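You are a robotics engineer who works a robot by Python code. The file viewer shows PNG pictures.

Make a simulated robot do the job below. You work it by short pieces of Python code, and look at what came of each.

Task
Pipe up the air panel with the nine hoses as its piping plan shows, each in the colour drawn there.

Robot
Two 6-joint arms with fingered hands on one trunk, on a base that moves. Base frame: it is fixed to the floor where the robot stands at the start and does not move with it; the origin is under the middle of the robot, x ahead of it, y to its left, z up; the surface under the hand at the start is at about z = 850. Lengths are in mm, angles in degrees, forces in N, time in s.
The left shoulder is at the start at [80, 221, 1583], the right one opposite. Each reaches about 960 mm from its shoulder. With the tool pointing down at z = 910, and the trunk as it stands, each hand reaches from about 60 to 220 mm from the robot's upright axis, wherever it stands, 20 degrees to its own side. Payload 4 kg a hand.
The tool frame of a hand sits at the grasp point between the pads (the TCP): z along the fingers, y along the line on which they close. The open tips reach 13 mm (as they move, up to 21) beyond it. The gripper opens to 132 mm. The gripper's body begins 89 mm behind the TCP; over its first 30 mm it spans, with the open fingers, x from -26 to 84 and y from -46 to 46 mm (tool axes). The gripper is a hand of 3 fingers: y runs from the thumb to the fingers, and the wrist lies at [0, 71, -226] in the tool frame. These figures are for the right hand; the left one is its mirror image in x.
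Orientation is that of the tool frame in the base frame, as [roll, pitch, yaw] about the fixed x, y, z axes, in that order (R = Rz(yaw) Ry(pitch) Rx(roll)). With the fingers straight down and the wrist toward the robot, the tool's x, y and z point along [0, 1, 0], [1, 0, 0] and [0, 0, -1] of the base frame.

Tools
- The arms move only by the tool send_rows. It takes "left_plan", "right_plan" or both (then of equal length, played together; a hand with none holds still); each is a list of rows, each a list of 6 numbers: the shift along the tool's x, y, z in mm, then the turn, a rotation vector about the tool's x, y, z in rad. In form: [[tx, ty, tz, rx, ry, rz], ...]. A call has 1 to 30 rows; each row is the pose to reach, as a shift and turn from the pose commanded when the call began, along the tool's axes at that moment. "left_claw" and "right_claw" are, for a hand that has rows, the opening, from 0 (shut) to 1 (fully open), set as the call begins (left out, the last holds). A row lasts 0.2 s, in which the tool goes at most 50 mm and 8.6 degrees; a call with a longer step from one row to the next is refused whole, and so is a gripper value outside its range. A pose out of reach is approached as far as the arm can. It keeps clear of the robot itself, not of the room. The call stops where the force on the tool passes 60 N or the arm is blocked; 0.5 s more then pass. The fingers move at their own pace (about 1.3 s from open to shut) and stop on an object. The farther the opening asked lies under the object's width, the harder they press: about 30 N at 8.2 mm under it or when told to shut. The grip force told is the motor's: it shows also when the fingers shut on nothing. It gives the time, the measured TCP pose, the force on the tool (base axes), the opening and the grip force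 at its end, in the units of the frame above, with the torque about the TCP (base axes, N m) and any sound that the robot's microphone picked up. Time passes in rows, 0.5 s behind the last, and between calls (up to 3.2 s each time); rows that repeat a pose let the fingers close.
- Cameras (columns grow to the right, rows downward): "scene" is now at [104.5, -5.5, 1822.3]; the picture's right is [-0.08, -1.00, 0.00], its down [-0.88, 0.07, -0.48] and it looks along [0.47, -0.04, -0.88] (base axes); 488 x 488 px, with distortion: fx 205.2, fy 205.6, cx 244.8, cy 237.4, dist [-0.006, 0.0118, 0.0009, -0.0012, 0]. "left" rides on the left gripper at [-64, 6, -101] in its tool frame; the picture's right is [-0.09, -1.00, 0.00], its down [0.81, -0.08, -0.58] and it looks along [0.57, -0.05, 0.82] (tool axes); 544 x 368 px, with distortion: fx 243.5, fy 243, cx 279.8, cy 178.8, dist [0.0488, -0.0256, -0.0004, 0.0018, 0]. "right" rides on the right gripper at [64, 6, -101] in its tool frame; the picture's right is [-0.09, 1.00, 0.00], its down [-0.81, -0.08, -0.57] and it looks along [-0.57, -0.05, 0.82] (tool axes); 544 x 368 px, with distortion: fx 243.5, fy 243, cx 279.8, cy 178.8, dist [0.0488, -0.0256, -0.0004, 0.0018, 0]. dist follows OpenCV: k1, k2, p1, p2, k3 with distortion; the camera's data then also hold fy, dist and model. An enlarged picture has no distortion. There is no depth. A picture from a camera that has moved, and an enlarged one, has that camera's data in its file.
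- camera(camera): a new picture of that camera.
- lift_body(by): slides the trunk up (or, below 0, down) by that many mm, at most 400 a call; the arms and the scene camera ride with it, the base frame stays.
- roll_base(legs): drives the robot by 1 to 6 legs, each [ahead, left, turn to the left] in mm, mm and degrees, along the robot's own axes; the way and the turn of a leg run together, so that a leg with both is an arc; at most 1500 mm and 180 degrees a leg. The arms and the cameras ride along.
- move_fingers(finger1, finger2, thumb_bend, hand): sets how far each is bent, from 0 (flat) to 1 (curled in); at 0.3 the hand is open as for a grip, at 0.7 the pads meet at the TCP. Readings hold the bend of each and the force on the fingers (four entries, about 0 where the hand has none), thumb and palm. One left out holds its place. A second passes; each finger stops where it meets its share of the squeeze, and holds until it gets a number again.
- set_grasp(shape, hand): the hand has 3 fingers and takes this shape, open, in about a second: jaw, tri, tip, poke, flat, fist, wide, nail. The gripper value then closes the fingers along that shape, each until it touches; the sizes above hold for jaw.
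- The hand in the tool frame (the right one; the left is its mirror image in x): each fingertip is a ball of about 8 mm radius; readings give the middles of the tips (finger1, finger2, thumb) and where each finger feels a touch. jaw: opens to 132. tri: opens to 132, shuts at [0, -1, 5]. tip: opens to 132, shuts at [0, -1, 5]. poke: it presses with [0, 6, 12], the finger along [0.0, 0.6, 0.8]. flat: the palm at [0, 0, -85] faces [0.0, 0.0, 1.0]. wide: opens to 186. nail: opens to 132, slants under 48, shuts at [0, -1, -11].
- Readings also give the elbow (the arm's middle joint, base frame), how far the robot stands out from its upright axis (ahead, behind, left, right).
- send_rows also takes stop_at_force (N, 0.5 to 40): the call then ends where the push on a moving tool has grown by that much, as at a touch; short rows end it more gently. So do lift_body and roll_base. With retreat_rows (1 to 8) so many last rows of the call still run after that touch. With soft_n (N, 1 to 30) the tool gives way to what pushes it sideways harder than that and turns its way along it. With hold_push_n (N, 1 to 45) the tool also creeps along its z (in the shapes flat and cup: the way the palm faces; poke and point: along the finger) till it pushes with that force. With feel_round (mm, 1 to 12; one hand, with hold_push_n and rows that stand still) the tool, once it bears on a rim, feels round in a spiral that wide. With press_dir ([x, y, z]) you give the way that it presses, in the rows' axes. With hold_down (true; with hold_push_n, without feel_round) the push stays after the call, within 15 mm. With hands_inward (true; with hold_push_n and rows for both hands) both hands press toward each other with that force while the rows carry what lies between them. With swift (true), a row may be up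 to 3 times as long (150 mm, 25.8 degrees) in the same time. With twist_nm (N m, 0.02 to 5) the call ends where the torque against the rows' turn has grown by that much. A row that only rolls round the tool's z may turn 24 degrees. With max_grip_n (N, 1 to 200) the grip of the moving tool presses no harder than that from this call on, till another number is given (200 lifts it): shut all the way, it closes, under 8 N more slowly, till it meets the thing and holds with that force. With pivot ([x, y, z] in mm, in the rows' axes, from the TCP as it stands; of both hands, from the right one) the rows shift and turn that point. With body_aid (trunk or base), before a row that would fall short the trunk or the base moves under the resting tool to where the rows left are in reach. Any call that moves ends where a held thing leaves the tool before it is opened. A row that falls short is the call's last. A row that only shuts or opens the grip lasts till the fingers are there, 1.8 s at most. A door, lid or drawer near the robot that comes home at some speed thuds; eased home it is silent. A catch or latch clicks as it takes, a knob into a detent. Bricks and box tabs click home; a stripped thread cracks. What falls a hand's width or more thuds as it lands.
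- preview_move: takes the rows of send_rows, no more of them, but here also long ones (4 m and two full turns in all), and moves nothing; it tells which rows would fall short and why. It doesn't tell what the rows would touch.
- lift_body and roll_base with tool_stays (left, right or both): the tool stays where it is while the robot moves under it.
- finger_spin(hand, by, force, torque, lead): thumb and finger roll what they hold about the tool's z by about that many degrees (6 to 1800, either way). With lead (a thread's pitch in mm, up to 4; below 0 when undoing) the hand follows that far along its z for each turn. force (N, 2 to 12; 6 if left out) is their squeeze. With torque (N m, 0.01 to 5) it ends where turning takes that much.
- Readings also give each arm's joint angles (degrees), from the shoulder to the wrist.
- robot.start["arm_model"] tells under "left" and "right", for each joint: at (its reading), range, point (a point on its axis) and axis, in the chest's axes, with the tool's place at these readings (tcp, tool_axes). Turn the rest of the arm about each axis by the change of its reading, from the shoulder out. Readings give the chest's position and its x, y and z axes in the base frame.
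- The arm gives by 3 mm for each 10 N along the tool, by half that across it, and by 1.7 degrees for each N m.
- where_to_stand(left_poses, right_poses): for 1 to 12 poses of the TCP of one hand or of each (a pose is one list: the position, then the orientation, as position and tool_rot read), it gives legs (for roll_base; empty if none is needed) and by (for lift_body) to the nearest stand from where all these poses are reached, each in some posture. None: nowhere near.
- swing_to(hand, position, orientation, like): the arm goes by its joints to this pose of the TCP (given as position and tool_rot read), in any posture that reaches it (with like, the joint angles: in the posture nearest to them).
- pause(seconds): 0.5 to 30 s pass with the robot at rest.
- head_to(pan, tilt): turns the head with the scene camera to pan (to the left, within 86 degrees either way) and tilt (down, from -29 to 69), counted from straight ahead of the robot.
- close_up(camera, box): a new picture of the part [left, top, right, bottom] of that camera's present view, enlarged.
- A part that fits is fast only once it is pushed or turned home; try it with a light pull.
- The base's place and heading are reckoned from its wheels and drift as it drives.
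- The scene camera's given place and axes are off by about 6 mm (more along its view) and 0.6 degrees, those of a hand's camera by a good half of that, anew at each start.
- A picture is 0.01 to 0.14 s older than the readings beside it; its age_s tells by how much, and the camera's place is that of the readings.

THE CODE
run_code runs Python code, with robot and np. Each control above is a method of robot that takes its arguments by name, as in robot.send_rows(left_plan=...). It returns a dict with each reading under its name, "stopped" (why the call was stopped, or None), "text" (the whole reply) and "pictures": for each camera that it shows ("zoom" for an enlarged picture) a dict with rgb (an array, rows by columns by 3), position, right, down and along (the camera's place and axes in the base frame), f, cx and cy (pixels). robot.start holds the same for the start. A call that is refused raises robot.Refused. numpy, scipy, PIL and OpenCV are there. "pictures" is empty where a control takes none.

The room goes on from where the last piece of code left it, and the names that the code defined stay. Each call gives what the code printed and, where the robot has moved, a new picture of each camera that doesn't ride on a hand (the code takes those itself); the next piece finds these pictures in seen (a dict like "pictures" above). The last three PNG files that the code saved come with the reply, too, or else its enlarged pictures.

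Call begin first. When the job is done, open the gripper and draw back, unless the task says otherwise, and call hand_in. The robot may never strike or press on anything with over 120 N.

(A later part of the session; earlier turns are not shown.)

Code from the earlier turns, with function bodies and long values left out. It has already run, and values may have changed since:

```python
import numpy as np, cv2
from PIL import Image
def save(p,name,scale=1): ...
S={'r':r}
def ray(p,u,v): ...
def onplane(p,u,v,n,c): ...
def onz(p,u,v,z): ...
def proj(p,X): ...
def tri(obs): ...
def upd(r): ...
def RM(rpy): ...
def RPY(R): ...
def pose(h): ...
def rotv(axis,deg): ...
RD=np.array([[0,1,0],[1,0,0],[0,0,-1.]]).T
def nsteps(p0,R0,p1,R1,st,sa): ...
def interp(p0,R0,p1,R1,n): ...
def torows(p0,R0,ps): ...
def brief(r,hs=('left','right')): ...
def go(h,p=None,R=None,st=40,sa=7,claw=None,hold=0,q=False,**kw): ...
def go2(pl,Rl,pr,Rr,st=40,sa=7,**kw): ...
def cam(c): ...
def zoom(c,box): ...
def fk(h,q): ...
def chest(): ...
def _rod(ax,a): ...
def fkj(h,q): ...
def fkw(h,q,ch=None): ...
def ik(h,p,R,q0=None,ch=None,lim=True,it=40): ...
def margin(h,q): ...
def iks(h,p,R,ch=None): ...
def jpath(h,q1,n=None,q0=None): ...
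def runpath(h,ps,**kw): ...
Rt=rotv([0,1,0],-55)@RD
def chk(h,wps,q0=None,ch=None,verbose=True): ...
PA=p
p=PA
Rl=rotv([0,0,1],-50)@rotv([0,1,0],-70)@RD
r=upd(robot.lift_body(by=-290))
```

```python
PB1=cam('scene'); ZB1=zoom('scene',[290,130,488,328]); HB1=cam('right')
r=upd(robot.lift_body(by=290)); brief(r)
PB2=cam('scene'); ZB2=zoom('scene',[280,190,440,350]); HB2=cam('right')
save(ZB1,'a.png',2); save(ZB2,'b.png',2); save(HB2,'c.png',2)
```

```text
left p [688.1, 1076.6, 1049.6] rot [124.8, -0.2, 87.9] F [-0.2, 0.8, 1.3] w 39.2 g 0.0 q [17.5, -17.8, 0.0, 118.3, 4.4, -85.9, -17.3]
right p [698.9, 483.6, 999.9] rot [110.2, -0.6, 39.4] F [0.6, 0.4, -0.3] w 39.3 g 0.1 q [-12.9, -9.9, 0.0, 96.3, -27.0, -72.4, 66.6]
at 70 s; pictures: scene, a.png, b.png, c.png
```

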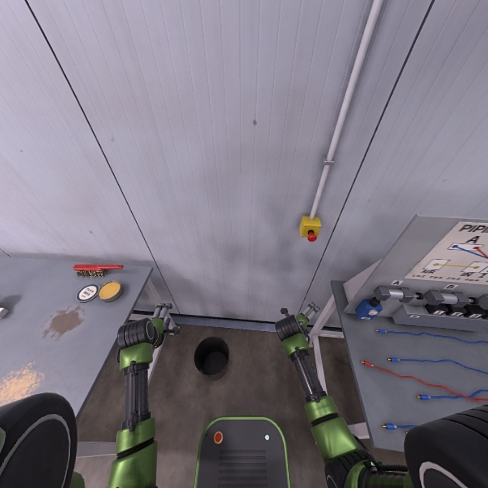

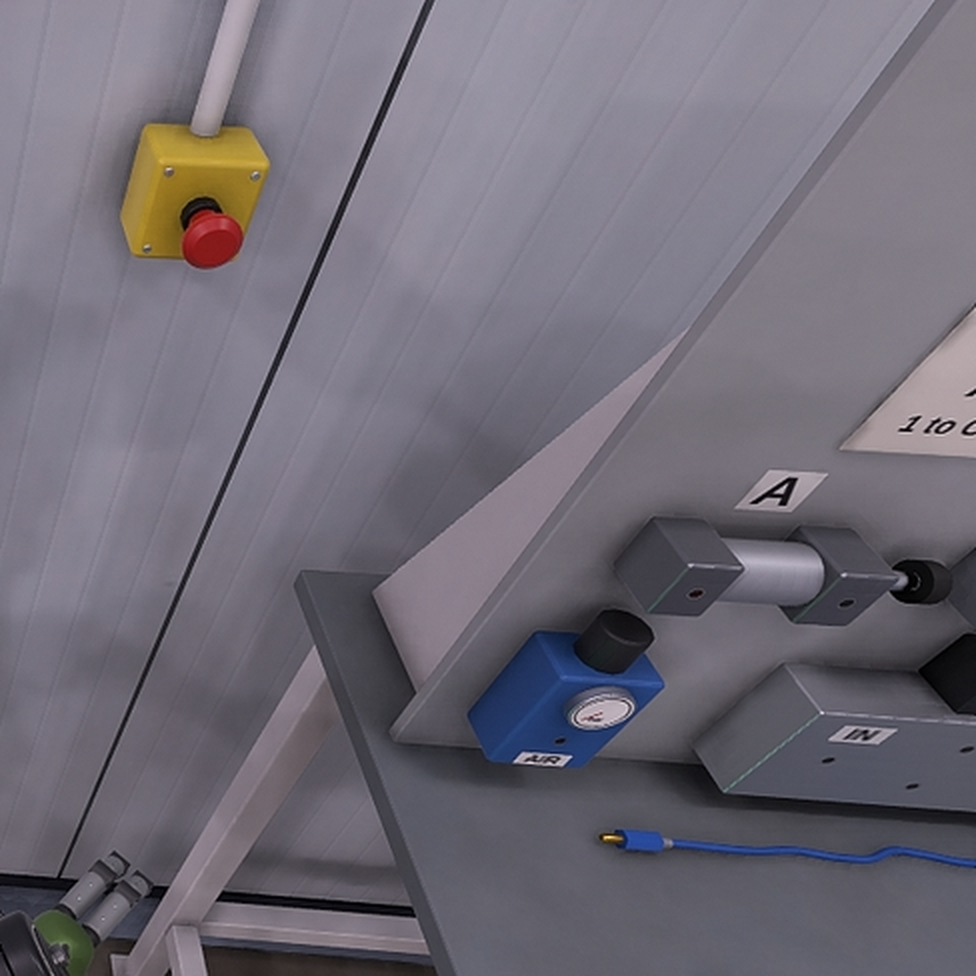

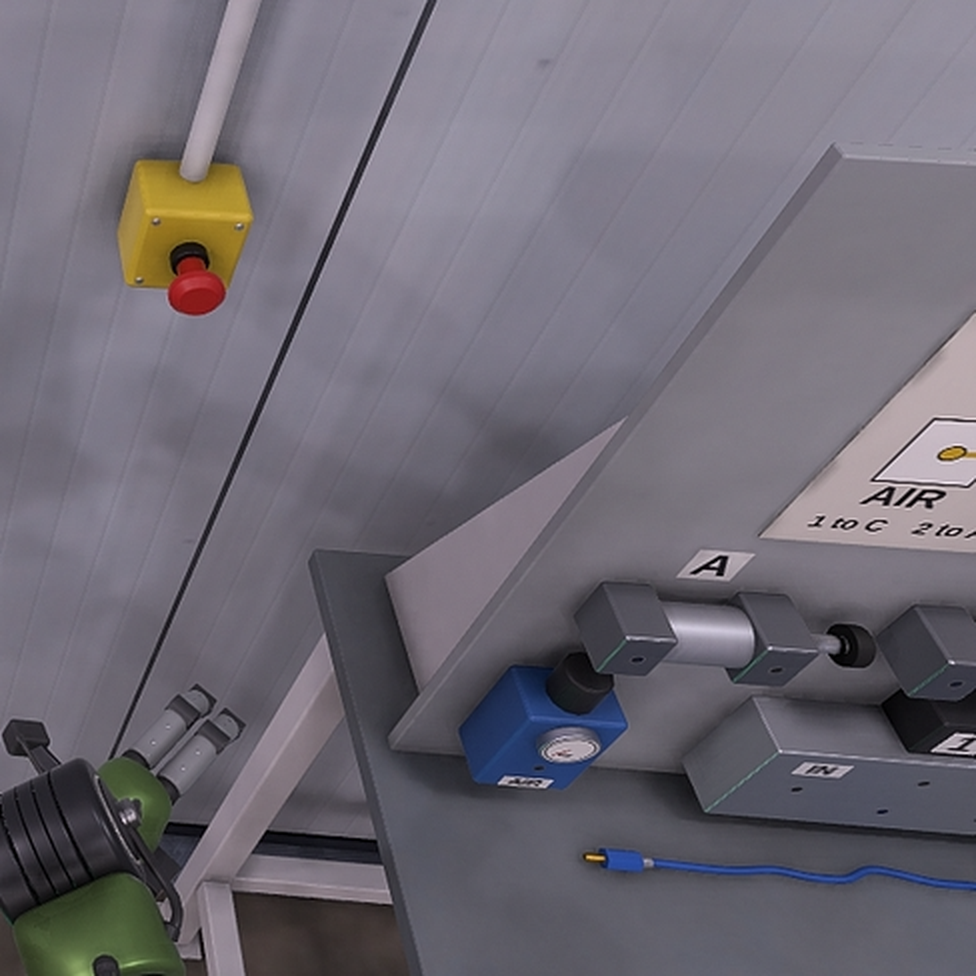

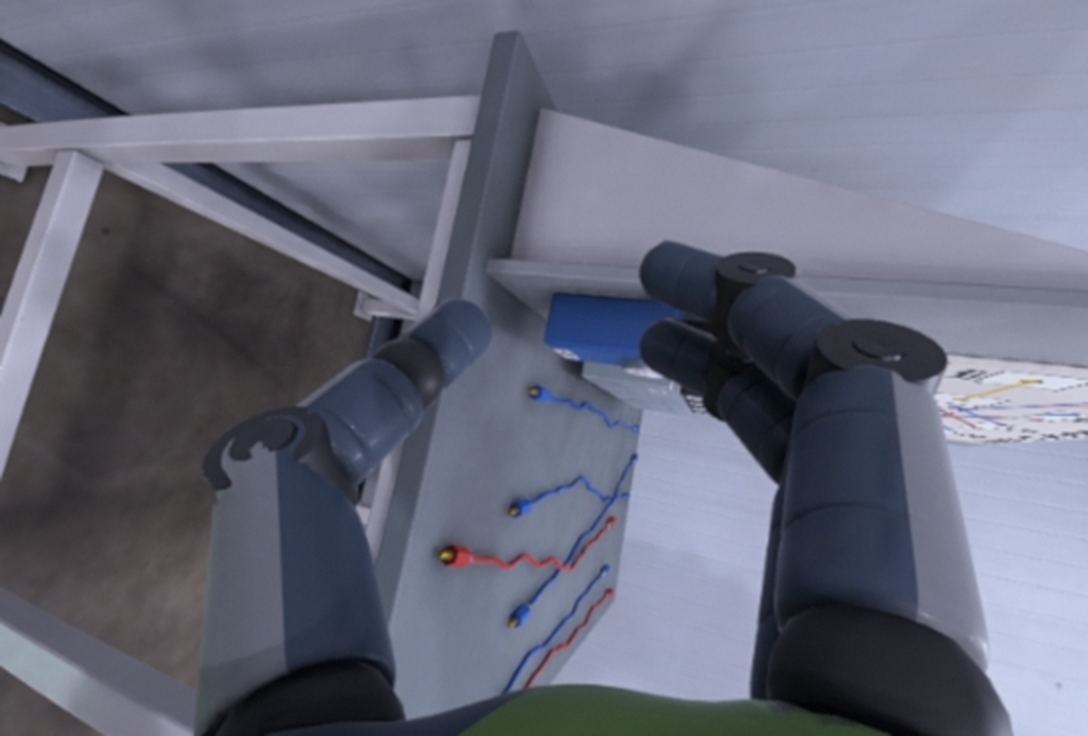

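```python
def T3(n,a,b,c=None):
    o=[(ZB1,a[0]/2,a[1]/2),(ZB2,b[0]/2,b[1]/2)]
    if c: o.append((HB2,c[0]/2,c[1]/2))
    X,e=tri(o); print(n,X,e); return X
tbl=T3('table bl',(303,571),(316,549),(517,31))
gus=T3('gusset back',(374,592),(387,576),(541,109))
gus2=T3('gusset front',(416,694),(418,694),(512,259))
pfl=T3('panel foot fl',(393,742),(392,749),(487,273))
T3('panel foot bl',(389,733),(388,738),(488,260))
es=T3('estop',(214,243),(197,294))
T3('estop box back tl',(143,124),(135,160))
T3('estop box back tr',(249,127),(240,166))
T3('estop box front bl',(135,257),(127,287))
T3('portA1',(696,594),(639,660)); T3('portA2',(847,604),(776,670)); T3('air',(560,741),(539,768)); T3('in',(829,760),(796,789))
T3('poster bl',(838,450),(759,538))
T3('plug',(600,839),(585,857),(533,391))
print(onz(ZB2,415/2,970/2,850))
```

```text
table bl [946.9 273.9 854.8] [0.65, 1.7, 1.21]
gusset back [915.2 221.9 858.7] [0.62, 0.44, 0.22]
gusset front [787.5 248.8 871.3] [3.86, 7.69, 11.39]
panel foot fl [756.  279.3 860.6] [1.93, 1.06, 2.89]
panel foot bl [765.9 277.9 859. ] [2.13, 0.96, 3.08]
estop [ 942.8  467.  1201.2] [1.09, 1.09]
estop box back tl [1050.   494.8 1239. ] [0.69, 0.69]
estop box back tr [1039.1  418.7 1240.2] [0.21, 0.21]
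estop box front bl [ 987.   500.8 1165.7] [1.03, 1.03]
portA1 [ 705.8  215.  1091.7] [0.34, 0.34]
portA2 [ 695.3  129.3 1091.6] [0.23, 0.23]
air [703.5 214.7 935.2] [0.12, 0.12]
in [681.1  34.3 935.7] [0.06, 0.06]
poster bl [ 743.1  158.5 1173.6] [0.21, 0.21]
plug [668.3 163.3 860.9] [3.05, 2.78, 5.79]
[595.1 320.  850. ]
at 70 s; pictures: none, as the robot has not moved
```

```python
TF={'o':np.array([756.,279.,0]),'a':-7.0}
def Rz(a): return rotv([0,0,1],a)
def W(p): return TF['o']+np.array(p,float)@Rz(TF['a']).T
def Tt(p): return (np.array(p,float)-TF['o'])@Rz(TF['a'])
def WR(R): return Rz(TF['a'])@R
def TR(R): return Rz(TF['a']).T@R
def ont(p,u,v,axis,c):
    n=Rz(TF['a'])[:,axis]; return Tt(onplane(p,u,v,n,c+n@TF['o']))
for n,X in dict(tbl=tbl,gus=gus,es=es,A1=[705.8,215,1091.7],A2=[695.3,129.3,1091.6],air=[703.5,214.7,935.2],IN=[681.1,34.3,935.7],poster=[743.1,158.5,1173.6],eb=[1050,494.8,1239],eb2=[1039.1,418.7,1240],ef=[987,500.8,1165.7],te=[595,320,850]).items(): print(n,Tt(X))
print(ont(ZB2,627/2,417/2,1,-37),ont(ZB1,689/2,328/2,1,-37),ont(ZB2,842/2,155/2,0,0))
print(Tt(onz(PB2,212,362,0)),Tt(onz(PB2,212,355,270)),Tt(onz(PB2,194,355,270)),Tt(onz(PB2,229,355,270)))
print(Tt(onz(PB2,152,267,850)),Tt(onz(PB2,78,410,850)))
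print(Tt([202,790,0]))
```

```text
tbl [190.1  18.2 854.8]
gus [165.  -37.3 858.7]
es [ 162.4  209.4 1201.2]
A1 [ -42.   -69.6 1091.7]
A2 [ -42.  -156.  1091.6]
air [-44.3 -70.2 935.2]
IN [ -44.5 -252.   935.7]
poster [   1.9 -121.2 1173.6]
eb [ 265.5  250.  1239. ]
eb2 [ 264.   173.2 1240. ]
ef [ 202.2  248.3 1165.7]
te [-164.8   21.1  850. ]
[  51.8  -37.  1223.4] [  51.9  -37.  1219.2] [   0.     0.8 1474.4]
[-67.8 748.    0. ] [-89.2 713.1 270. ] [-99.7 836.6 270. ] [-79.2 596.4 270. ]
[ 194.9 1068.   850. ] [-455.9 1071.2  850. ]
[-612.1  439.7    0. ]
at 70 s; pictures: none, as the robot has not moved
```

```python
TZ=853.
def dbox(P,lo,hi):
    lo=np.array(lo,float);hi=np.array(hi,float); d=np.maximum(lo-P,P-hi)
    return np.linalg.norm(np.maximum(d,0),axis=1)+np.minimum(d.max(1),0)
def dgus(P,v0):
    n=np.array([495,153.]);n/=np.linalg.norm(n)
    d1=np.maximum.reduce([(P[:,0]-165)*n[0]+(P[:,2]-855)*n[1],12-P[:,0],P[:,2]-1350,850-P[:,2]]); d2=np.abs(P[:,1]-v0)-4
    return np.hypot(np.maximum(d1,0),np.maximum(d2,0))+np.minimum(np.maximum(d1,d2),0)
OBS={'table':lambda P:dbox(P,[-455,-860,TZ-70],[191,22,TZ]),'panel':lambda P:dbox(P,[0,-842,TZ],[12,0,1476]),
 'gusL':lambda P:dgus(P,-41),'gusR':lambda P:dgus(P,-800),'wall':lambda P:263-P[:,0],'wallR':lambda P:P[:,1]+890,
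 'estop':lambda P:np.minimum(dbox(P,[200,170,1155],[265,252,1245]),dbox(P,[158,187,1178],[205,232,1224])),'conduit':lambda P:dbox(P,[238,197,1240],[265,225,3000]),
 'cyl':lambda P:dbox(P,[-44,-830,1070],[0,-50,1112]),'air':lambda P:dbox(P,[-55,-102,890],[0,-38,1040]),'mani':lambda P:dbox(P,[-46,-600,890],[0,-215,1020]),
 'tableL':lambda P:dbox(P,[-460,1065,0],[200,2500,855])}
def handsph(h,w=40):
    s=1 if h=='right' else -1; L=[]
    for z,y,r in((3,w/2+8,9),(-18,w/2+20,12),(-42,w/4+38,14),(-66,w/8+36,15)):
        L+= [([12,y,z],r),([-12,y,z],r),([0,-y,z],r)]
    L+=[([0,18,-105],34),([0,-18,-105],34),([0,10,-135],45),([0,35,-178],45),([s*64,6,-105],21),([s*45,6,-118],16)]
    return np.array([l[0] for l in L],float),np.array([l[1] for l in L],float)
def spheres(h,q,ch=None,w=40):
    p,R,P=fkw(h,q,ch); sh,el,wr=P[1],P[2],P[4]
    A=[sh+(el-sh)*t for t in np.linspace(0,1,6)]+[el+(wr-el)*t for t in np.linspace(.15,1,7)]
    r=[100,75,62,62,62,66]+[58,55,48,45,45,50,60]
    names=['up']*5+['elbow']+['fore']*6+['wrist']
    Hc,Hr=handsph(h,w)
    return np.vstack([A,p+Hc@R.T]),np.r_[r,Hr],names+['tip']*3+['finger']*9+['palm']*4+['cam']*2
def clear(h,q,ch=None,w=40,skip=(),top=1):
    C,r,nm=spheres(h,q,ch,w); P=Tt(C); out=[]
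    for k,f in OBS.items():
        d=f(P)-r
        for i,n in enumerate(nm):
            if (k,n) in skip or k in skip: d[i]=999
        i=d.argmin(); out.append((round(float(d[i])),k,nm[i]))
    out.sort(); return out[0] if top==1 else out[:top]
def chk(h,wps,q0=None,ch=None,verbose=True,w=40,skip=()):
    q=np.array(S['r'][h+'_joint angles'] if q0 is None else q0,float); p0,R0,_=fkw(h,q,ch); W_=999; E=0; J=0; CL=(999,)
    for p1,R1 in wps:
        p1=np.array(p1,float); worst=999; emax=0; jump=0; cl=(999,)
        for p,R in interp(p0,R0,p1,R1,nsteps(p0,R0,p1,R1,25,5)):
            q2,e=ik(h,p,R,q,ch,lim=False); jump=max(jump,np.abs(q2-q).max()); q=q2; worst=min(worst,margin(h,q)); emax=max(emax,e); cl=min(cl,clear(h,q,ch,w,skip))
        if verbose: print(h,Tt(p1),'q',q,'margin %.0f err %.1f jump %.0f'%(worst,emax,jump),cl)
        p0,R0=p1,R1; W_=min(W_,worst);E=max(E,emax);J=max(J,jump);CL=min(CL,cl)
    return q,W_,E,J,CL
def Rzx(z,x):
    z=np.array(z,float);z/=np.linalg.norm(z);x=np.array(x,float);x=x-z*(x@z);x/=np.linalg.norm(x);return np.array([x,np.cross(z,x),z]).T
def Rzy(z,y):
    z=np.array(z,float);z/=np.linalg.norm(z);y=np.array(y,float);y=y-z*(y@z);y/=np.linalg.norm(y);return np.array([np.cross(y,z),y,z]).T
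print(Tt(pose('right')[0]),Tt(chest()[0]))
Rk=WR(Rzx([0.3,-1,-.3],[0,0,1]))
chk('right',[(W([20,120,1150]),Rk),(W([130,40,1200]),Rk),(W([150,-60,1200]),Rk)])
```

```text
[-81.6 196.1 999.9] [-614.   442.3 1581. ]
right [  20.  120. 1150.] q [ -5.9   5.5   0.   90.8 -66.5 -46.7 169.3] margin 3 err 0.0 jump 6 (92, 'estop', 'finger')
right [ 130.   40. 1200.] q [  5.1  22.1   0.   76.3 -57.3 -38.  158.8] margin 5 err 0.0 jump 3 (26, 'estop', 'palm')
right [ 150.  -60. 1200.] q [ 15.5  27.3   0.   68.2 -50.1 -27.9 151.8] margin 15 err 0.0 jump 2 (18, 'gusL', 'finger')
at 70 s; pictures: none, as the robot has not moved
```

```python
Rk=WR(Rzx([0.3,-1,-.35],[0.45,0,1]))
wp=[(W([0,120,1150]),Rk),(W([110,30,1200]),Rk)]
chk('right',wp)
go('right',*wp[0]); go('right',*wp[1],stop_at_force=8)
H1=cam('right'); save(H1,'a.png',2)
chk('right',[(W([150,-50,1230]),Rk)])
```

```text
right [   0.  120. 1150.] q [ -4.9   3.9   0.   98.7 -42.5 -57.4 133.4] margin 39 err 0.0 jump 4 (97, 'panel', 'tip')
right [ 110.   30. 1200.] q [  7.3  21.    0.   84.1 -31.9 -52.2 120. ] margin 41 err 0.0 jump 3 (48, 'estop', 'palm')
right p [771.1, 398.7, 1151.1] rot [129.1, -60.4, -25.7] F [-0.1, -0.6, -0.5] w 39.3 g 0.1 q [-5.3, 3.2, 0.0, 99.9, -42.9, -57.9, 133.2]
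  stopped: None ["right joints allow a turn about the tool's z of: [20.0, -90.0]"]
right p [868.6, 294.8, 1200.4] rot [130.1, -60.0, -26.4] F [0.3, -1.0, -0.7] w 39.3 g 0.0 q [7.3, 20.0, 0.0, 86.4, -31.2, -53.3, 119.1]
  stopped: None ["right joints allow a turn about the tool's z of: [30.0, -310.0]"]
right [ 150.  -50. 1230.] q [ 15.3  29.4   0.   76.1 -24.  -48.9 110.9] margin 55 err 0.0 jump 3 (31, 'gusL', 'finger')
at 80 s; pictures: scene, a.png
```

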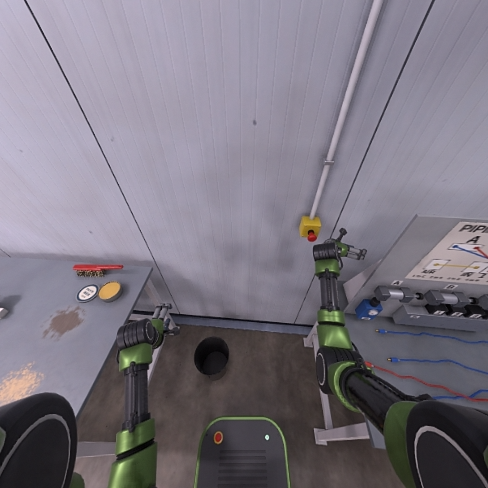

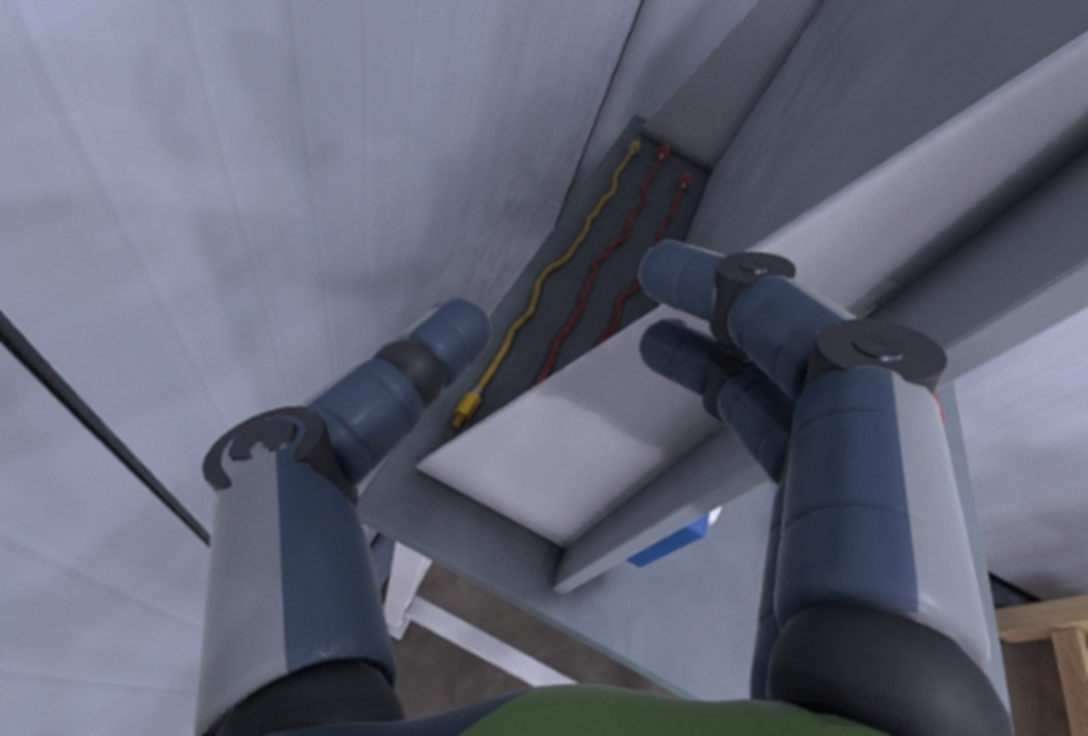

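```python
for n,(u,v) in dict(ytip=(456,426),ybody=(468,405),yfar=(636,146),r1far=(666,152),r2far=(685,180),r1=(541,380),r2=(602,340),gus=(416,467),gusf=(563,547),pf=(558,593),tb=(356,503),gr=(642,130),gr2=(709,168),tbr=(637,114)).items(): print(n,Tt(onz(H1,u/2,v/2,TZ+3)))
Rk2=WR(Rzx([0.25,-1,-.45],[0.45,0,1]))
wp=[(W([165,-50,1220]),Rk2),(W([180,-150,1200]),Rk2)]
chk('right',wp)
```

```text
ytip [ 163.4 -105.2  856. ]
ybody [ 164.8 -131.5  856. ]
yfar [ 167.3 -752.3  856. ]
r1far [ 115.3 -785.2  856. ]
r2far [  62.1 -729.4  856. ]
r1 [ 112.9 -201.5  856. ]
r2 [  71.5 -297.6  856. ]
gus [173.2 -51.6 856. ]
gusf [ 23.  -51.5 856. ]
pf [ 12.7 -15.1 856. ]
tb [197.8  -1.5 856. ]
gr [ 174.4 -814.9  856. ]
gr2 [  31.1 -809.1  856. ]
tbr [ 199.6 -861.3  856. ]
right [ 165.  -50. 1220.] q [ 15.2  34.2   0.   69.5 -22.7 -51.3 114.4] margin 54 err 0.0 jump 4 (37, 'gusL', 'finger')
right [ 180. -150. 1200.] q [ 24.1  42.1   0.   52.2 -16.3 -39.6 107.2] margin 50 err 0.0 jump 4 (-9, 'panel', 'fore')
at 80 s; pictures: none, as the robot has not moved
```

```python
Rk3=WR(Rzx([0.2,-1,-.6],[0.35,0,1]))
wp=[(W([165,-50,1220]),Rk2),(W([175,-95,1190]),Rk3)]
chk('right',wp)
go('right',*wp[0],stop_at_force=6); H2=cam('right'); save(H2,'a.png',2)
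```

```text
right [ 165.  -50. 1220.] q [ 15.2  34.2   0.   69.5 -22.7 -51.3 114.4] margin 54 err 0.0 jump 4 (37, 'gusL', 'finger')
right [ 175.  -95. 1190.] q [ 19.8  40.    0.   57.5 -18.  -46.1 118.6] margin 53 err 0.0 jump 4 (34, 'panel', 'wrist')
right p [914.1, 211.1, 1216.5] rot [136.5, -56.8, -34.0] F [-0.1, -0.8, -0.3] w 39.3 g 0.1 q [15.1, 32.8, 0.0, 71.7, -22.4, -51.6, 113.9]
  stopped: None ["right joints allow a turn about the tool's z of: [30.0, -100.0]"]
at 84 s; pictures: scene, a.png
```

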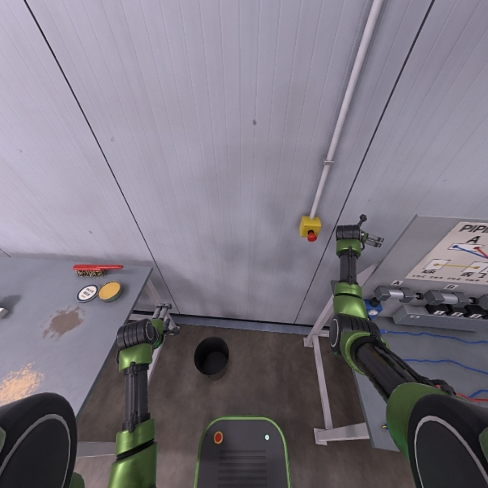

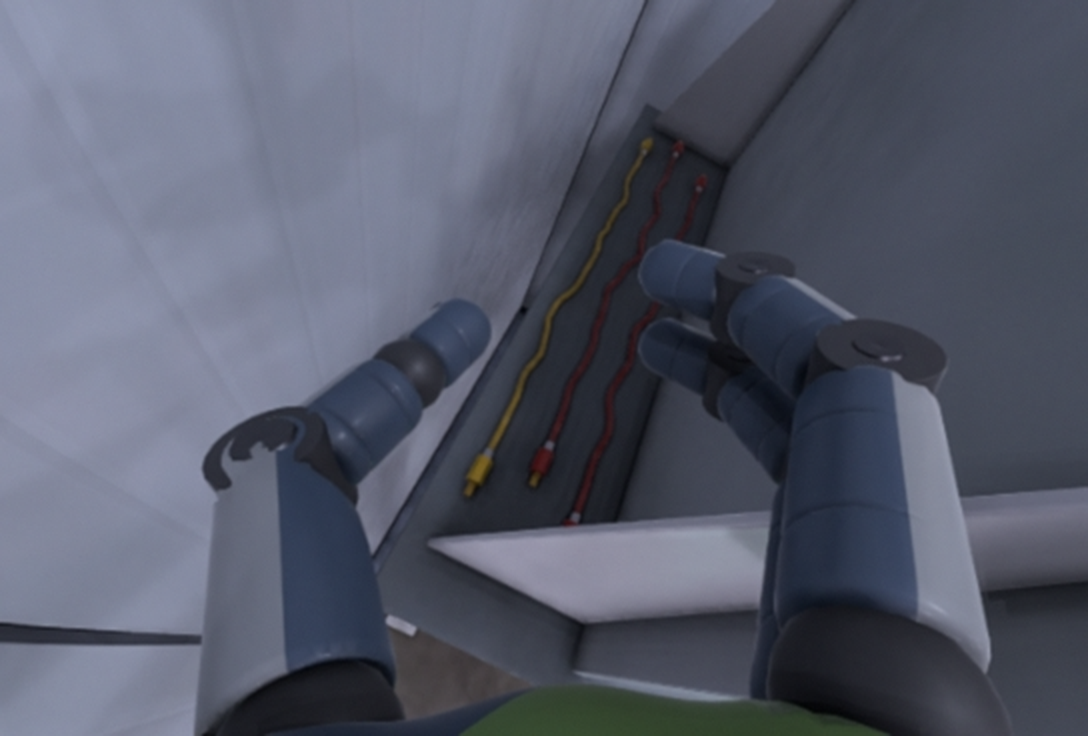

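```python
for n,(u,v) in dict(ytip=(468,496),ybody=(480,470),yfer=(488,452),r1tip=(533,486),r1body=(541,463),r1fer=(549,444),r2fer=(575,517),r2a=(590,470),r2b=(608,430),r2c=(611,392),r2d=(632,355),gus=(427,542),gusf=(584,623),pf=(572,672),pb=(618,516),pb2=(655,390),pb3=(727,168),te=(440,485),te2=(372,572)).items(): print(n,Tt(onz(H2,u/2,v/2,TZ+3)))
for n,(a,b) in dict(ytip=((456,426),(468,496)),ybody=((468,405),(480,470)),gus=((416,467),(427,542)),gusf=((563,547),(584,623))).items():
    X,e=tri([(H1,a[0]/2,a[1]/2),(H2,b[0]/2,b[1]/2)]); print(n,Tt(X),e)
for (u,v) in((616,523),(772,505),(1080,490),(772,524),(1080,540),(616,530)): print(ont(H2,u/2,v/2,1,-52),ont(H2,u/2,v/2,1,-62))
save(zoom('right',[200,150,360,310]),'a.png',2)
```

```text
ytip [ 162.3 -106.7  856. ]
ybody [ 163.5 -133.3  856. ]
yfer [ 164.7 -152.8  856. ]
r1tip [ 110.8 -143.   856. ]
r1body [ 112.7 -167.7  856. ]
r1fer [ 113. -190.  856.]
r2fer [  61.5 -134.7  856. ]
r2a [  63.7 -185.2  856. ]
r2b [  60.4 -236.5  856. ]
r2c [  72.3 -282.2  856. ]
r2d [  64.6 -343.9  856. ]
gus [175.4 -56.7 856. ]
gusf [ 22.1 -55.2 856. ]
pf [ 19.5 -18.3 856. ]
pb [  21.4 -155.3  856. ]
pb2 [  24.4 -313.5  856. ]
pb3 [  25.3 -805.6  856. ]
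te [ 189.7 -104.2  856. ]
te2 [203.1 -18.8 856. ]
ytip [ 163.  -106.8  853.8] [0.84, 0.84]
ybody [ 164.3 -133.6  853.5] [1.04, 1.04]
gus [176.2 -60.3 833.1] [0.55, 0.55]
gusf [ 19.7 -56.4 844.9] [1.31, 1.31]
[ 104.2  -52.  1114.6] [  95.6  -62.  1087.7]
[  83.7  -52.  1188.6] [  72.3  -62.  1171.7]
[  59.3  -52.  1249.8] [  44.6  -62.  1241.1]
[  75.8  -52.  1178. ] [  63.3  -62.  1159.6]
[  41.9  -52.  1237.2] [  24.8  -62.  1226.8]
[ 100.8  -52.  1107. ] [  91.7  -62.  1079.1]
at 84 s; pictures: a.png
```

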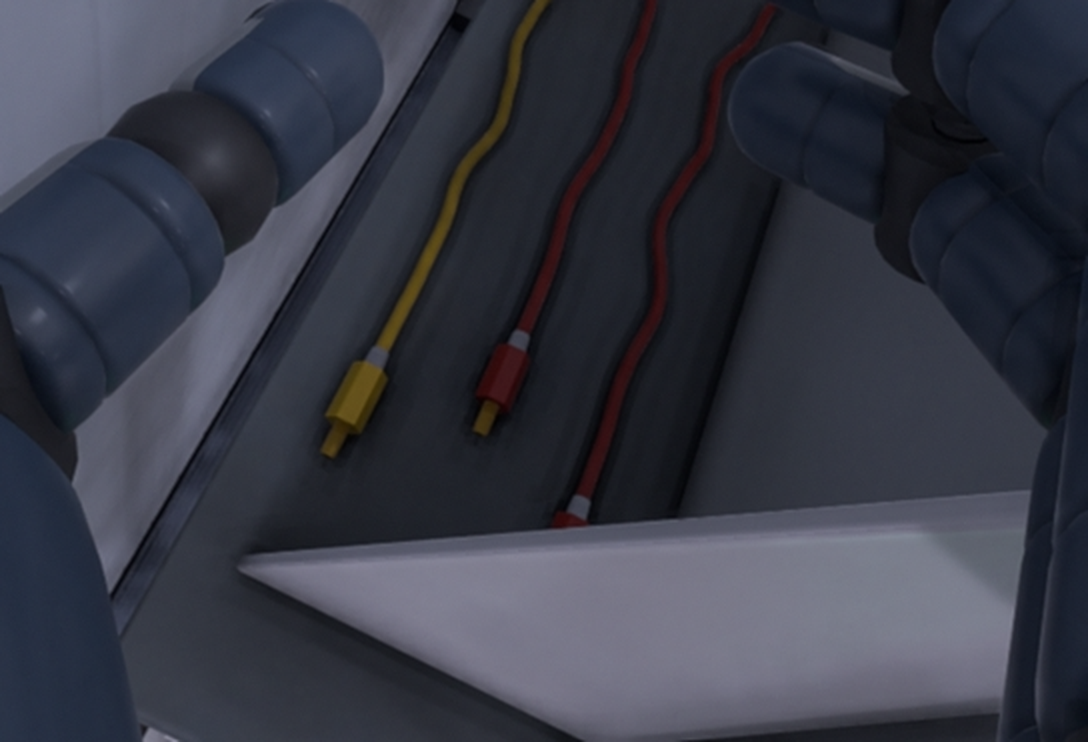

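```python
go('right',W([110,30,1200]),Rk); go('right',W([-60,150,1150]),Rk)
def home(h):
    x,y,a=S['r']['robot x, y, heading']; c=chest()[0]; s=1 if h=='left' else -1
    return np.array([x,y,c[2]-1582])+Rz(a)@np.array([480,s*280,1060]),Rz(a)@Rt
chk('right',[home('right')]); go('right',*home('right'))
ims=[]
for sh in('jaw','tri','tip','nail'):
    r=upd(robot.set_grasp(shape=sh,hand='left'))
    for cl in(0.25,0.1):
        r=upd(robot.send_rows(left_plan=[[0]*6]*3,left_claw=cl)); print(sh,cl,r['left_grip_width'],r['left_fingertips'],r['left_bend'])
    ims.append(cam('left')['rgb'])
Image.fromarray(np.vstack([np.hstack(ims[:2]),np.hstack(ims[2:])])).save('a.png')
p=cam('scene'); print([ (onz(p,u,v,280)-np.r_[S['r']['robot x, y, heading'][:2],0]) for u,v in((244,417),(198,470),(288,470),(205,425))])
```

```text
right p [866.6, 294.0, 1202.9] rot [130.2, -60.4, -26.9] F [0.2, 0.0, 0.5] w 39.3 g 0.0 q [7.3, 20.0, 0.0, 86.8, -31.3, -53.5, 119.4]
  stopped: None ["right joints allow a turn about the tool's z of: [30.0, -310.0]"]
right p [715.8, 433.6, 1148.5] rot [130.4, -60.5, -26.6] F [-0.6, 0.6, -0.2] w 39.3 g 0.1 q [-11.4, -4.6, 0.0, 108.5, -46.0, -62.5, 137.7]
  stopped: None ["right joints allow a turn about the tool's z of: [20.0, -80.0]"]
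right [-109.8  201.4 1058.3] q [ 13.3 -16.9   0.  118.9   3.4 -87.6 -13. ] margin 27 err 0.0 jump 7 (149, 'panel', 'tip')
right p [671.8, 491.9, 1059.8] rot [124.9, 0.0, 87.7] F [0.0, 0.4, 0.1] w 39.3 g 0.1 q [13.1, -17.7, 0.0, 120.0, 3.4, -87.6, -12.7]
  stopped: None ["right joints allow a turn about the tool's z of: [150.0, -140.0]"]
jaw 0.25 33.4 [[-10.9, 23.5, 4.7], [12.4, 24.1, 5.4], [-0.1, -25.0, 4.2]] [0.6, 0.6, 0.6]
jaw 0.1 12.9 [[-11.9, 14.6, 4.7], [12.5, 13.9, 5.1], [0.0, -15.6, 3.7]] [0.67, 0.67, 0.66]
tri 0.25 32.8 [[-11.8, 24.0, 4.9], [12.4, 24.3, 4.8], [0.3, -24.1, 3.9]] [0.6, 0.6, 0.6]
tri 0.1 12.7 [[-11.3, 14.7, 4.9], [12.8, 15.2, 4.9], [0.2, -16.0, 4.4]] [0.66, 0.66, 0.66]
tip 0.25 32.5 [[-12.0, 23.8, 4.7], [12.5, 24.3, 5.0], [0.0, -25.3, 4.1]] [0.6, 0.6, 0.61]
tip 0.1 12.3 [[-12.5, 14.6, 4.5], [12.3, 14.5, 4.8], [0.6, -14.4, 3.7]] [0.66, 0.66, 0.67]
nail 0.25 32.5 [[-11.7, 24.4, -10.8], [12.3, 24.7, -11.4], [0.1, -25.7, -12.0]] [0.65, 0.65, 0.48]
nail 0.1 13.0 [[-11.9, 14.5, -10.5], [11.9, 14.6, -11.1], [0.4, -14.9, -12.0]] [0.71, 0.71, 0.52]
[array([224.5,  -2.8, 280. ]), array([ 39.4, 233.8, 280. ]), array([  22.6, -217.8,  280. ]), array([199.8, 217.1, 280. ])]
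at 111 s; pictures: scene, a.png
```

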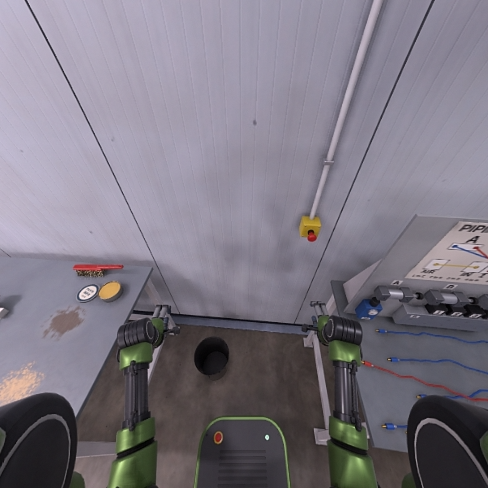

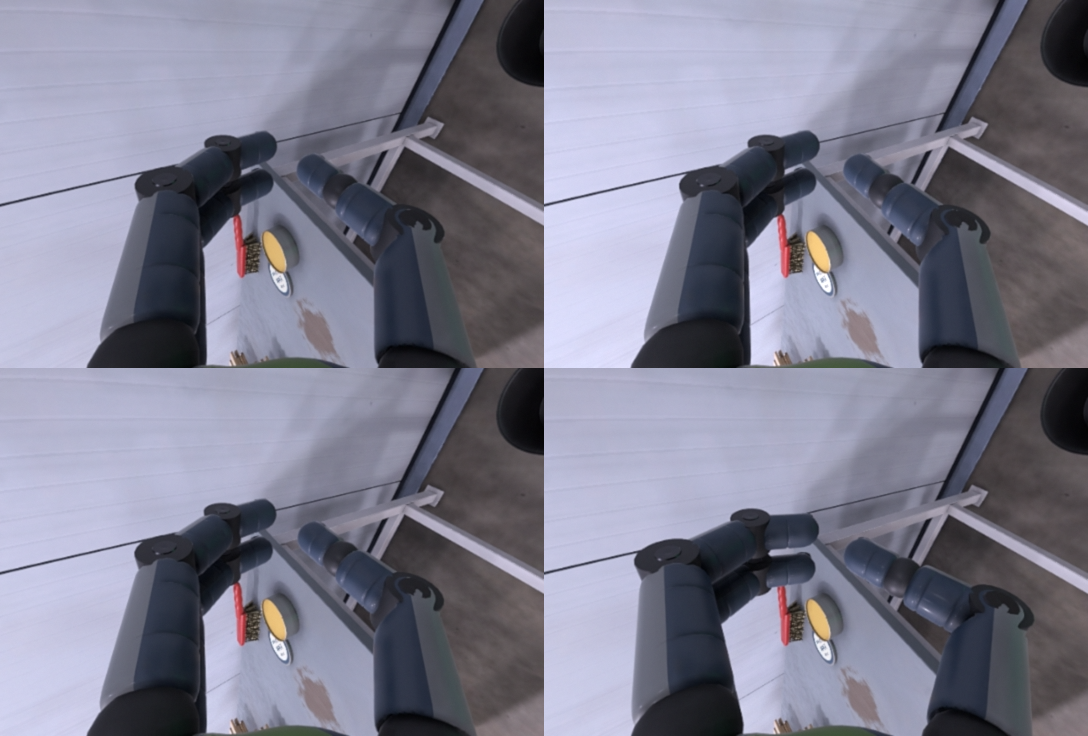

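```python
upd(robot.set_grasp(shape='jaw',hand='left')); upd(robot.send_rows(left_plan=[[0]*6]*2,left_claw=0.25))
def base():
    x,y,a=S['r']['robot x, y, heading']; p=Tt([x,y,0]); return np.array([p[0],p[1],(a-TF['a']+180)%360-180])
def drive(u,v,a=None,**kw):
    b=base(); a=b[2] if a is None else a
    d=Rz(b[2]).T@np.array([u-b[0],v-b[1],0]); legs=[]
    if np.linalg.norm(d)>1: legs.append([float(d[0]),float(d[1]),0])
    if abs(a-b[2])>0.3: legs.append([0,0,float(a-b[2])])
    r=upd(robot.roll_base(legs=legs,**kw)); print('base',base(),r['stopped'],r['stands out']); return r
print(base())
drive(-800,440,0); drive(-800,-400,0)
upd(robot.head_to(pan=0,tilt=52))
Z1=zoom('scene',[160,160,330,330]); save(Z1,'a.png',2)
```

```text
[-612.   439.4    4.9]
base [-793.8  443.3   -0.5] None [514.0, 290.0, 349.0, 328.0]
base [-801.7 -375.7   -0.9] None [514.0, 290.0, 351.0, 326.0]
at 123 s; pictures: scene, a.png
```

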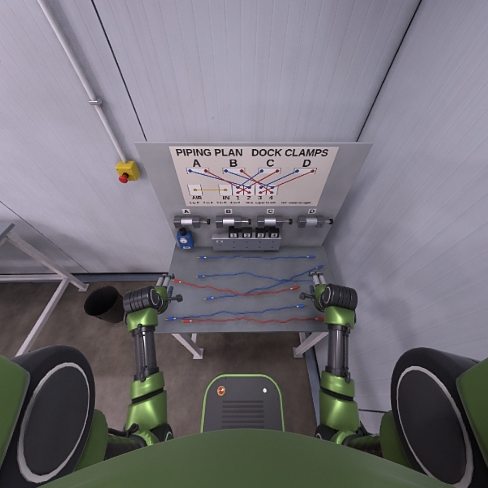

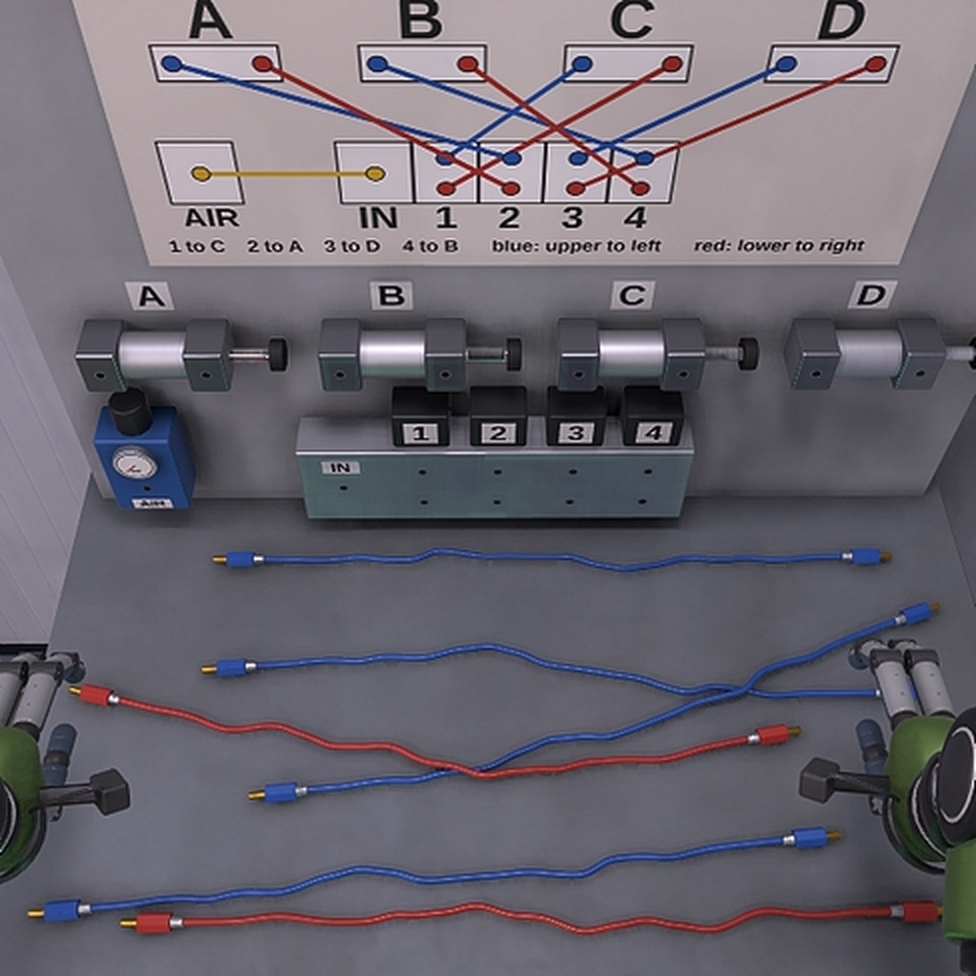

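```python
px=dict(A1=(100,375),A2=(207,375),B1=(341,375),B2=(447,375),C1=(578,375),C2=(682,374),D1=(815,374),D2=(917,373),AIR=(147,488),IN=(344,488),U1=(423,472),U2=(498,472),U3=(573,472),U4=(648,472),L1=(424,502),L2=(497,502),L3=(570,502),L4=(642,502))
for n in('A1','A2','B1','B2','C1','C2','D1','D2'): print(n,Tt(onz(Z1,px[n][0]/2,px[n][1]/2,1091.7)))
for n in('AIR','IN'): print(n,Tt(onz(Z1,px[n][0]/2,px[n][1]/2,935.5)))
a=onz(Z1,50,187.5,1091.7); b=onz(Z1,917/2,373/2,1091.7); d=a-b; ang=np.degrees(np.arctan2(-d[0],d[1])); print(ang)
TF['a']=ang; TF['o']=a-Rz(ang)@np.array([-42,-69.6,1091.7]); print(TF)
PORT={}
for n in px: PORT[n]=ont(Z1,px[n][0]/2,px[n][1]/2,0,-42 if n[0] in 'ABCD' and n!='AIR' else -44.4); print(n,PORT[n])
print(base())
for n,(u,v) in dict(r1L=(152,922),r1Lt=(121,924),r1R=(922,911),r2L=(96,695),r2R=(775,735),pl=(90,495),pr=(922,493)).items(): print(n,Tt(onz(Z1,u/2,v/2,858)))
```

```text
A1 [ -33.   -66.1 1091.7]
A2 [ -34.3 -155.6 1091.7]
B1 [ -36.  -267.7 1091.7]
B2 [ -37.3 -356.3 1091.7]
C1 [ -38.9 -465.9 1091.7]
C2 [ -39.  -553.  1091.7]
D1 [ -40.7 -664.3 1091.7]
D2 [ -40.8 -750.  1091.7]
AIR [-36.8 -70.5 935.5]
IN [ -39.5 -255.5  935.5]
-7.651993118049195
{'o': array([766.1, 280.8,  -0. ]), 'a': np.float64(-7.651993118049195)}
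A1 [ -42.   -69.6 1091.7]
A2 [ -42.  -159.  1091.4]
B1 [ -42.  -271.1 1091. ]
B2 [ -42.  -359.8 1090.6]
C1 [ -42.  -469.6 1090.2]
C2 [ -42.  -556.7 1091.2]
D1 [ -42.  -668.3 1090.8]
D2 [ -42.  -753.6 1091.7]
AIR [-44.4 -73.4 933.7]
IN [ -44.4 -258.7  932.9]
U1 [ -44.4 -334.2  957.8]
U2 [ -44.4 -403.6  957.5]
U3 [ -44.4 -473.1  957.2]
U4 [ -44.4 -542.6  956.9]
L1 [ -44.4 -333.1  909.6]
L2 [ -44.4 -403.   909.3]
L3 [ -44.4 -473.   909. ]
L4 [ -44.4 -542.1  908.7]
[-807.1 -388.1   -0.2]
r1L [-416.6 -124.9  858. ]
r1Lt [-418.1 -100.5  858. ]
r1R [-410.1 -741.   858. ]
r2L [-219.4  -40.7  858. ]
r2R [-259.7 -646.2  858. ]
pl [  1.8   9.7 858. ]
pr [   1.5 -836.1  858. ]
at 123 s; pictures: none, as the robot has not moved
```

```python
drive(-660,-400,0)
def Rgr(h,d,beta=0,gam=0):
    # d: pin direction (table frame, horizontal); returns world rotation
    d=np.array([d[0],d[1],0.]);d/=np.linalg.norm(d); s=1 if h=='left' else -1
    z=np.array([0,0,-1.])*np.cos(np.radians(beta))+d*np.sin(np.radians(beta))
    R=Rzx(z,s*d)
    return WR(R@rotv([1,0,0],-gam))
for gam in(0,10,20):
  for z in(866,900,940):
    R=Rgr('left',[0,1],12,gam); q,e=ik('left',W([-416,-125,z]),R,lim=False); print(gam,z,q,round(e,1),TR(R)[:,2])
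```

```text
base [-664.3 -403.4   -0.2] None [516.0, 290.0, 349.0, 328.0]
0 866 [   2.5  -18.6    0.    93.2  -11.6 -114.6    1.2] 0.0 [-0.   0.2 -1. ]
0 900 [   2.5  -20.3    0.   100.4  -12.2 -120.    -0. ] 0.0 [-0.   0.2 -1. ]
0 940 [   2.5  -21.7    0.   108.2  -13.1 -126.2   -1.7] 0.0 [-0.   0.2 -1. ]
10 866 [   2.4  -24.8    0.    99.   -11.8 -104.1    1.4] 0.0 [ 0.2  0.2 -1. ]
10 900 [   2.4  -26.6    0.   106.   -12.1 -109.3    0.2] 0.0 [ 0.2  0.2 -1. ]
10 940 [   2.4  -28.     0.   113.7  -12.7 -115.5   -1.2] 0.0 [ 0.2  0.2 -1. ]
20 866 [  2.9 -30.7   0.  102.5 -12.1 -91.8   1.4] 0.0 [ 0.3  0.2 -0.9]
20 900 [  2.9 -32.6   0.  109.6 -12.2 -96.8   0.3] 0.0 [ 0.3  0.2 -0.9]
20 940 [   2.8  -34.4    0.   117.3  -12.4 -102.7   -1. ] 0.0 [ 0.3  0.2 -0.9]
at 125 s; pictures: scene
```

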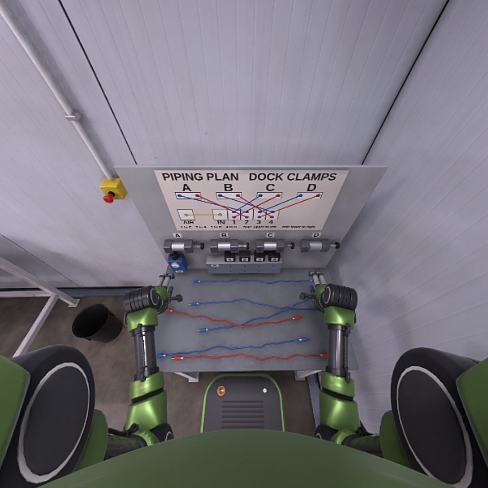

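```python
def brief(r,hs=('left','right')):
    for h in hs:
        print(h,'T',Tt(r[h+'_position']),'F',np.array(r[h+'_ft_force'])@Rz(TF['a']),'w',r[h+'_grip_width'],'g',r[h+'_grasp_force'],'q',np.round(r[h+'_joint angles']).astype(int))
    known=set(k for k in robot.start.keys())
    ex=[l for l in r['text'].split('\n') if l.split(':')[0] not in known and 'joints allow' not in l]
    if r['stopped'] or ex: print('  stopped:',r['stopped'],ex)
wp=[(W([-416,-125,950]),Rgr('left',[0,1],0,30)),(W([-416,-125,900]),Rgr('left',[0,1],0,12))]
chk('left',wp)
go('left',*wp[0],claw=0.35,hold=2); A1=cam('left'); 
go('left',*wp[1],hold=2); A2=cam('left'); save(A1,'a.png',2); save(A2,'b.png',2)
uv=proj(A2,W([-416,-125,860]))[0]; print(uv)
A2z=zoom('left',[uv[0]-60,uv[1]-60,uv[0]+60,uv[1]+60]); save(A2z,'c.png',2); print(A2z['rgb'].shape)
```

```text
left [-416. -125.  950.] q [ 26.6 -39.1   0.  121.   -4.4 -91.  -25.9] margin 24 err 0.0 jump 2 (71, 'table', 'tip')
left [-416. -125.  900.] q [  17.   -26.9    0.   107.3   -8.1 -107.3  -17.1] margin 8 err 0.0 jump 5 (29, 'table', 'tip')
left T [-271.  -111.5 1011.5] F [-0.  -0.5 -0.4] w 45.8 g 0.0 q [ 20 -27   0 122   2 -90 -20]
  stopped: None ["left hand out of reach, approached as far as the arm can: row 3 (row 3: the arm would meet the robot's body; short by 11.0 mm and 1.0 degrees)"]
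left T [-419.2 -126.1  899.7] F [-0.4  0.6  0.1] w 45.9 g 0.0 q [  17  -27    0  108   -8 -107  -17]
  stopped: None ['left_mean force: [-0.08, 0.02, -0.36]', 'right_mean force: [-0.09, 0.02, -0.18]']
[289.1 137. ]
(371, 544, 3)
at 129 s; pictures: scene, a.png, b.png, c.png
```

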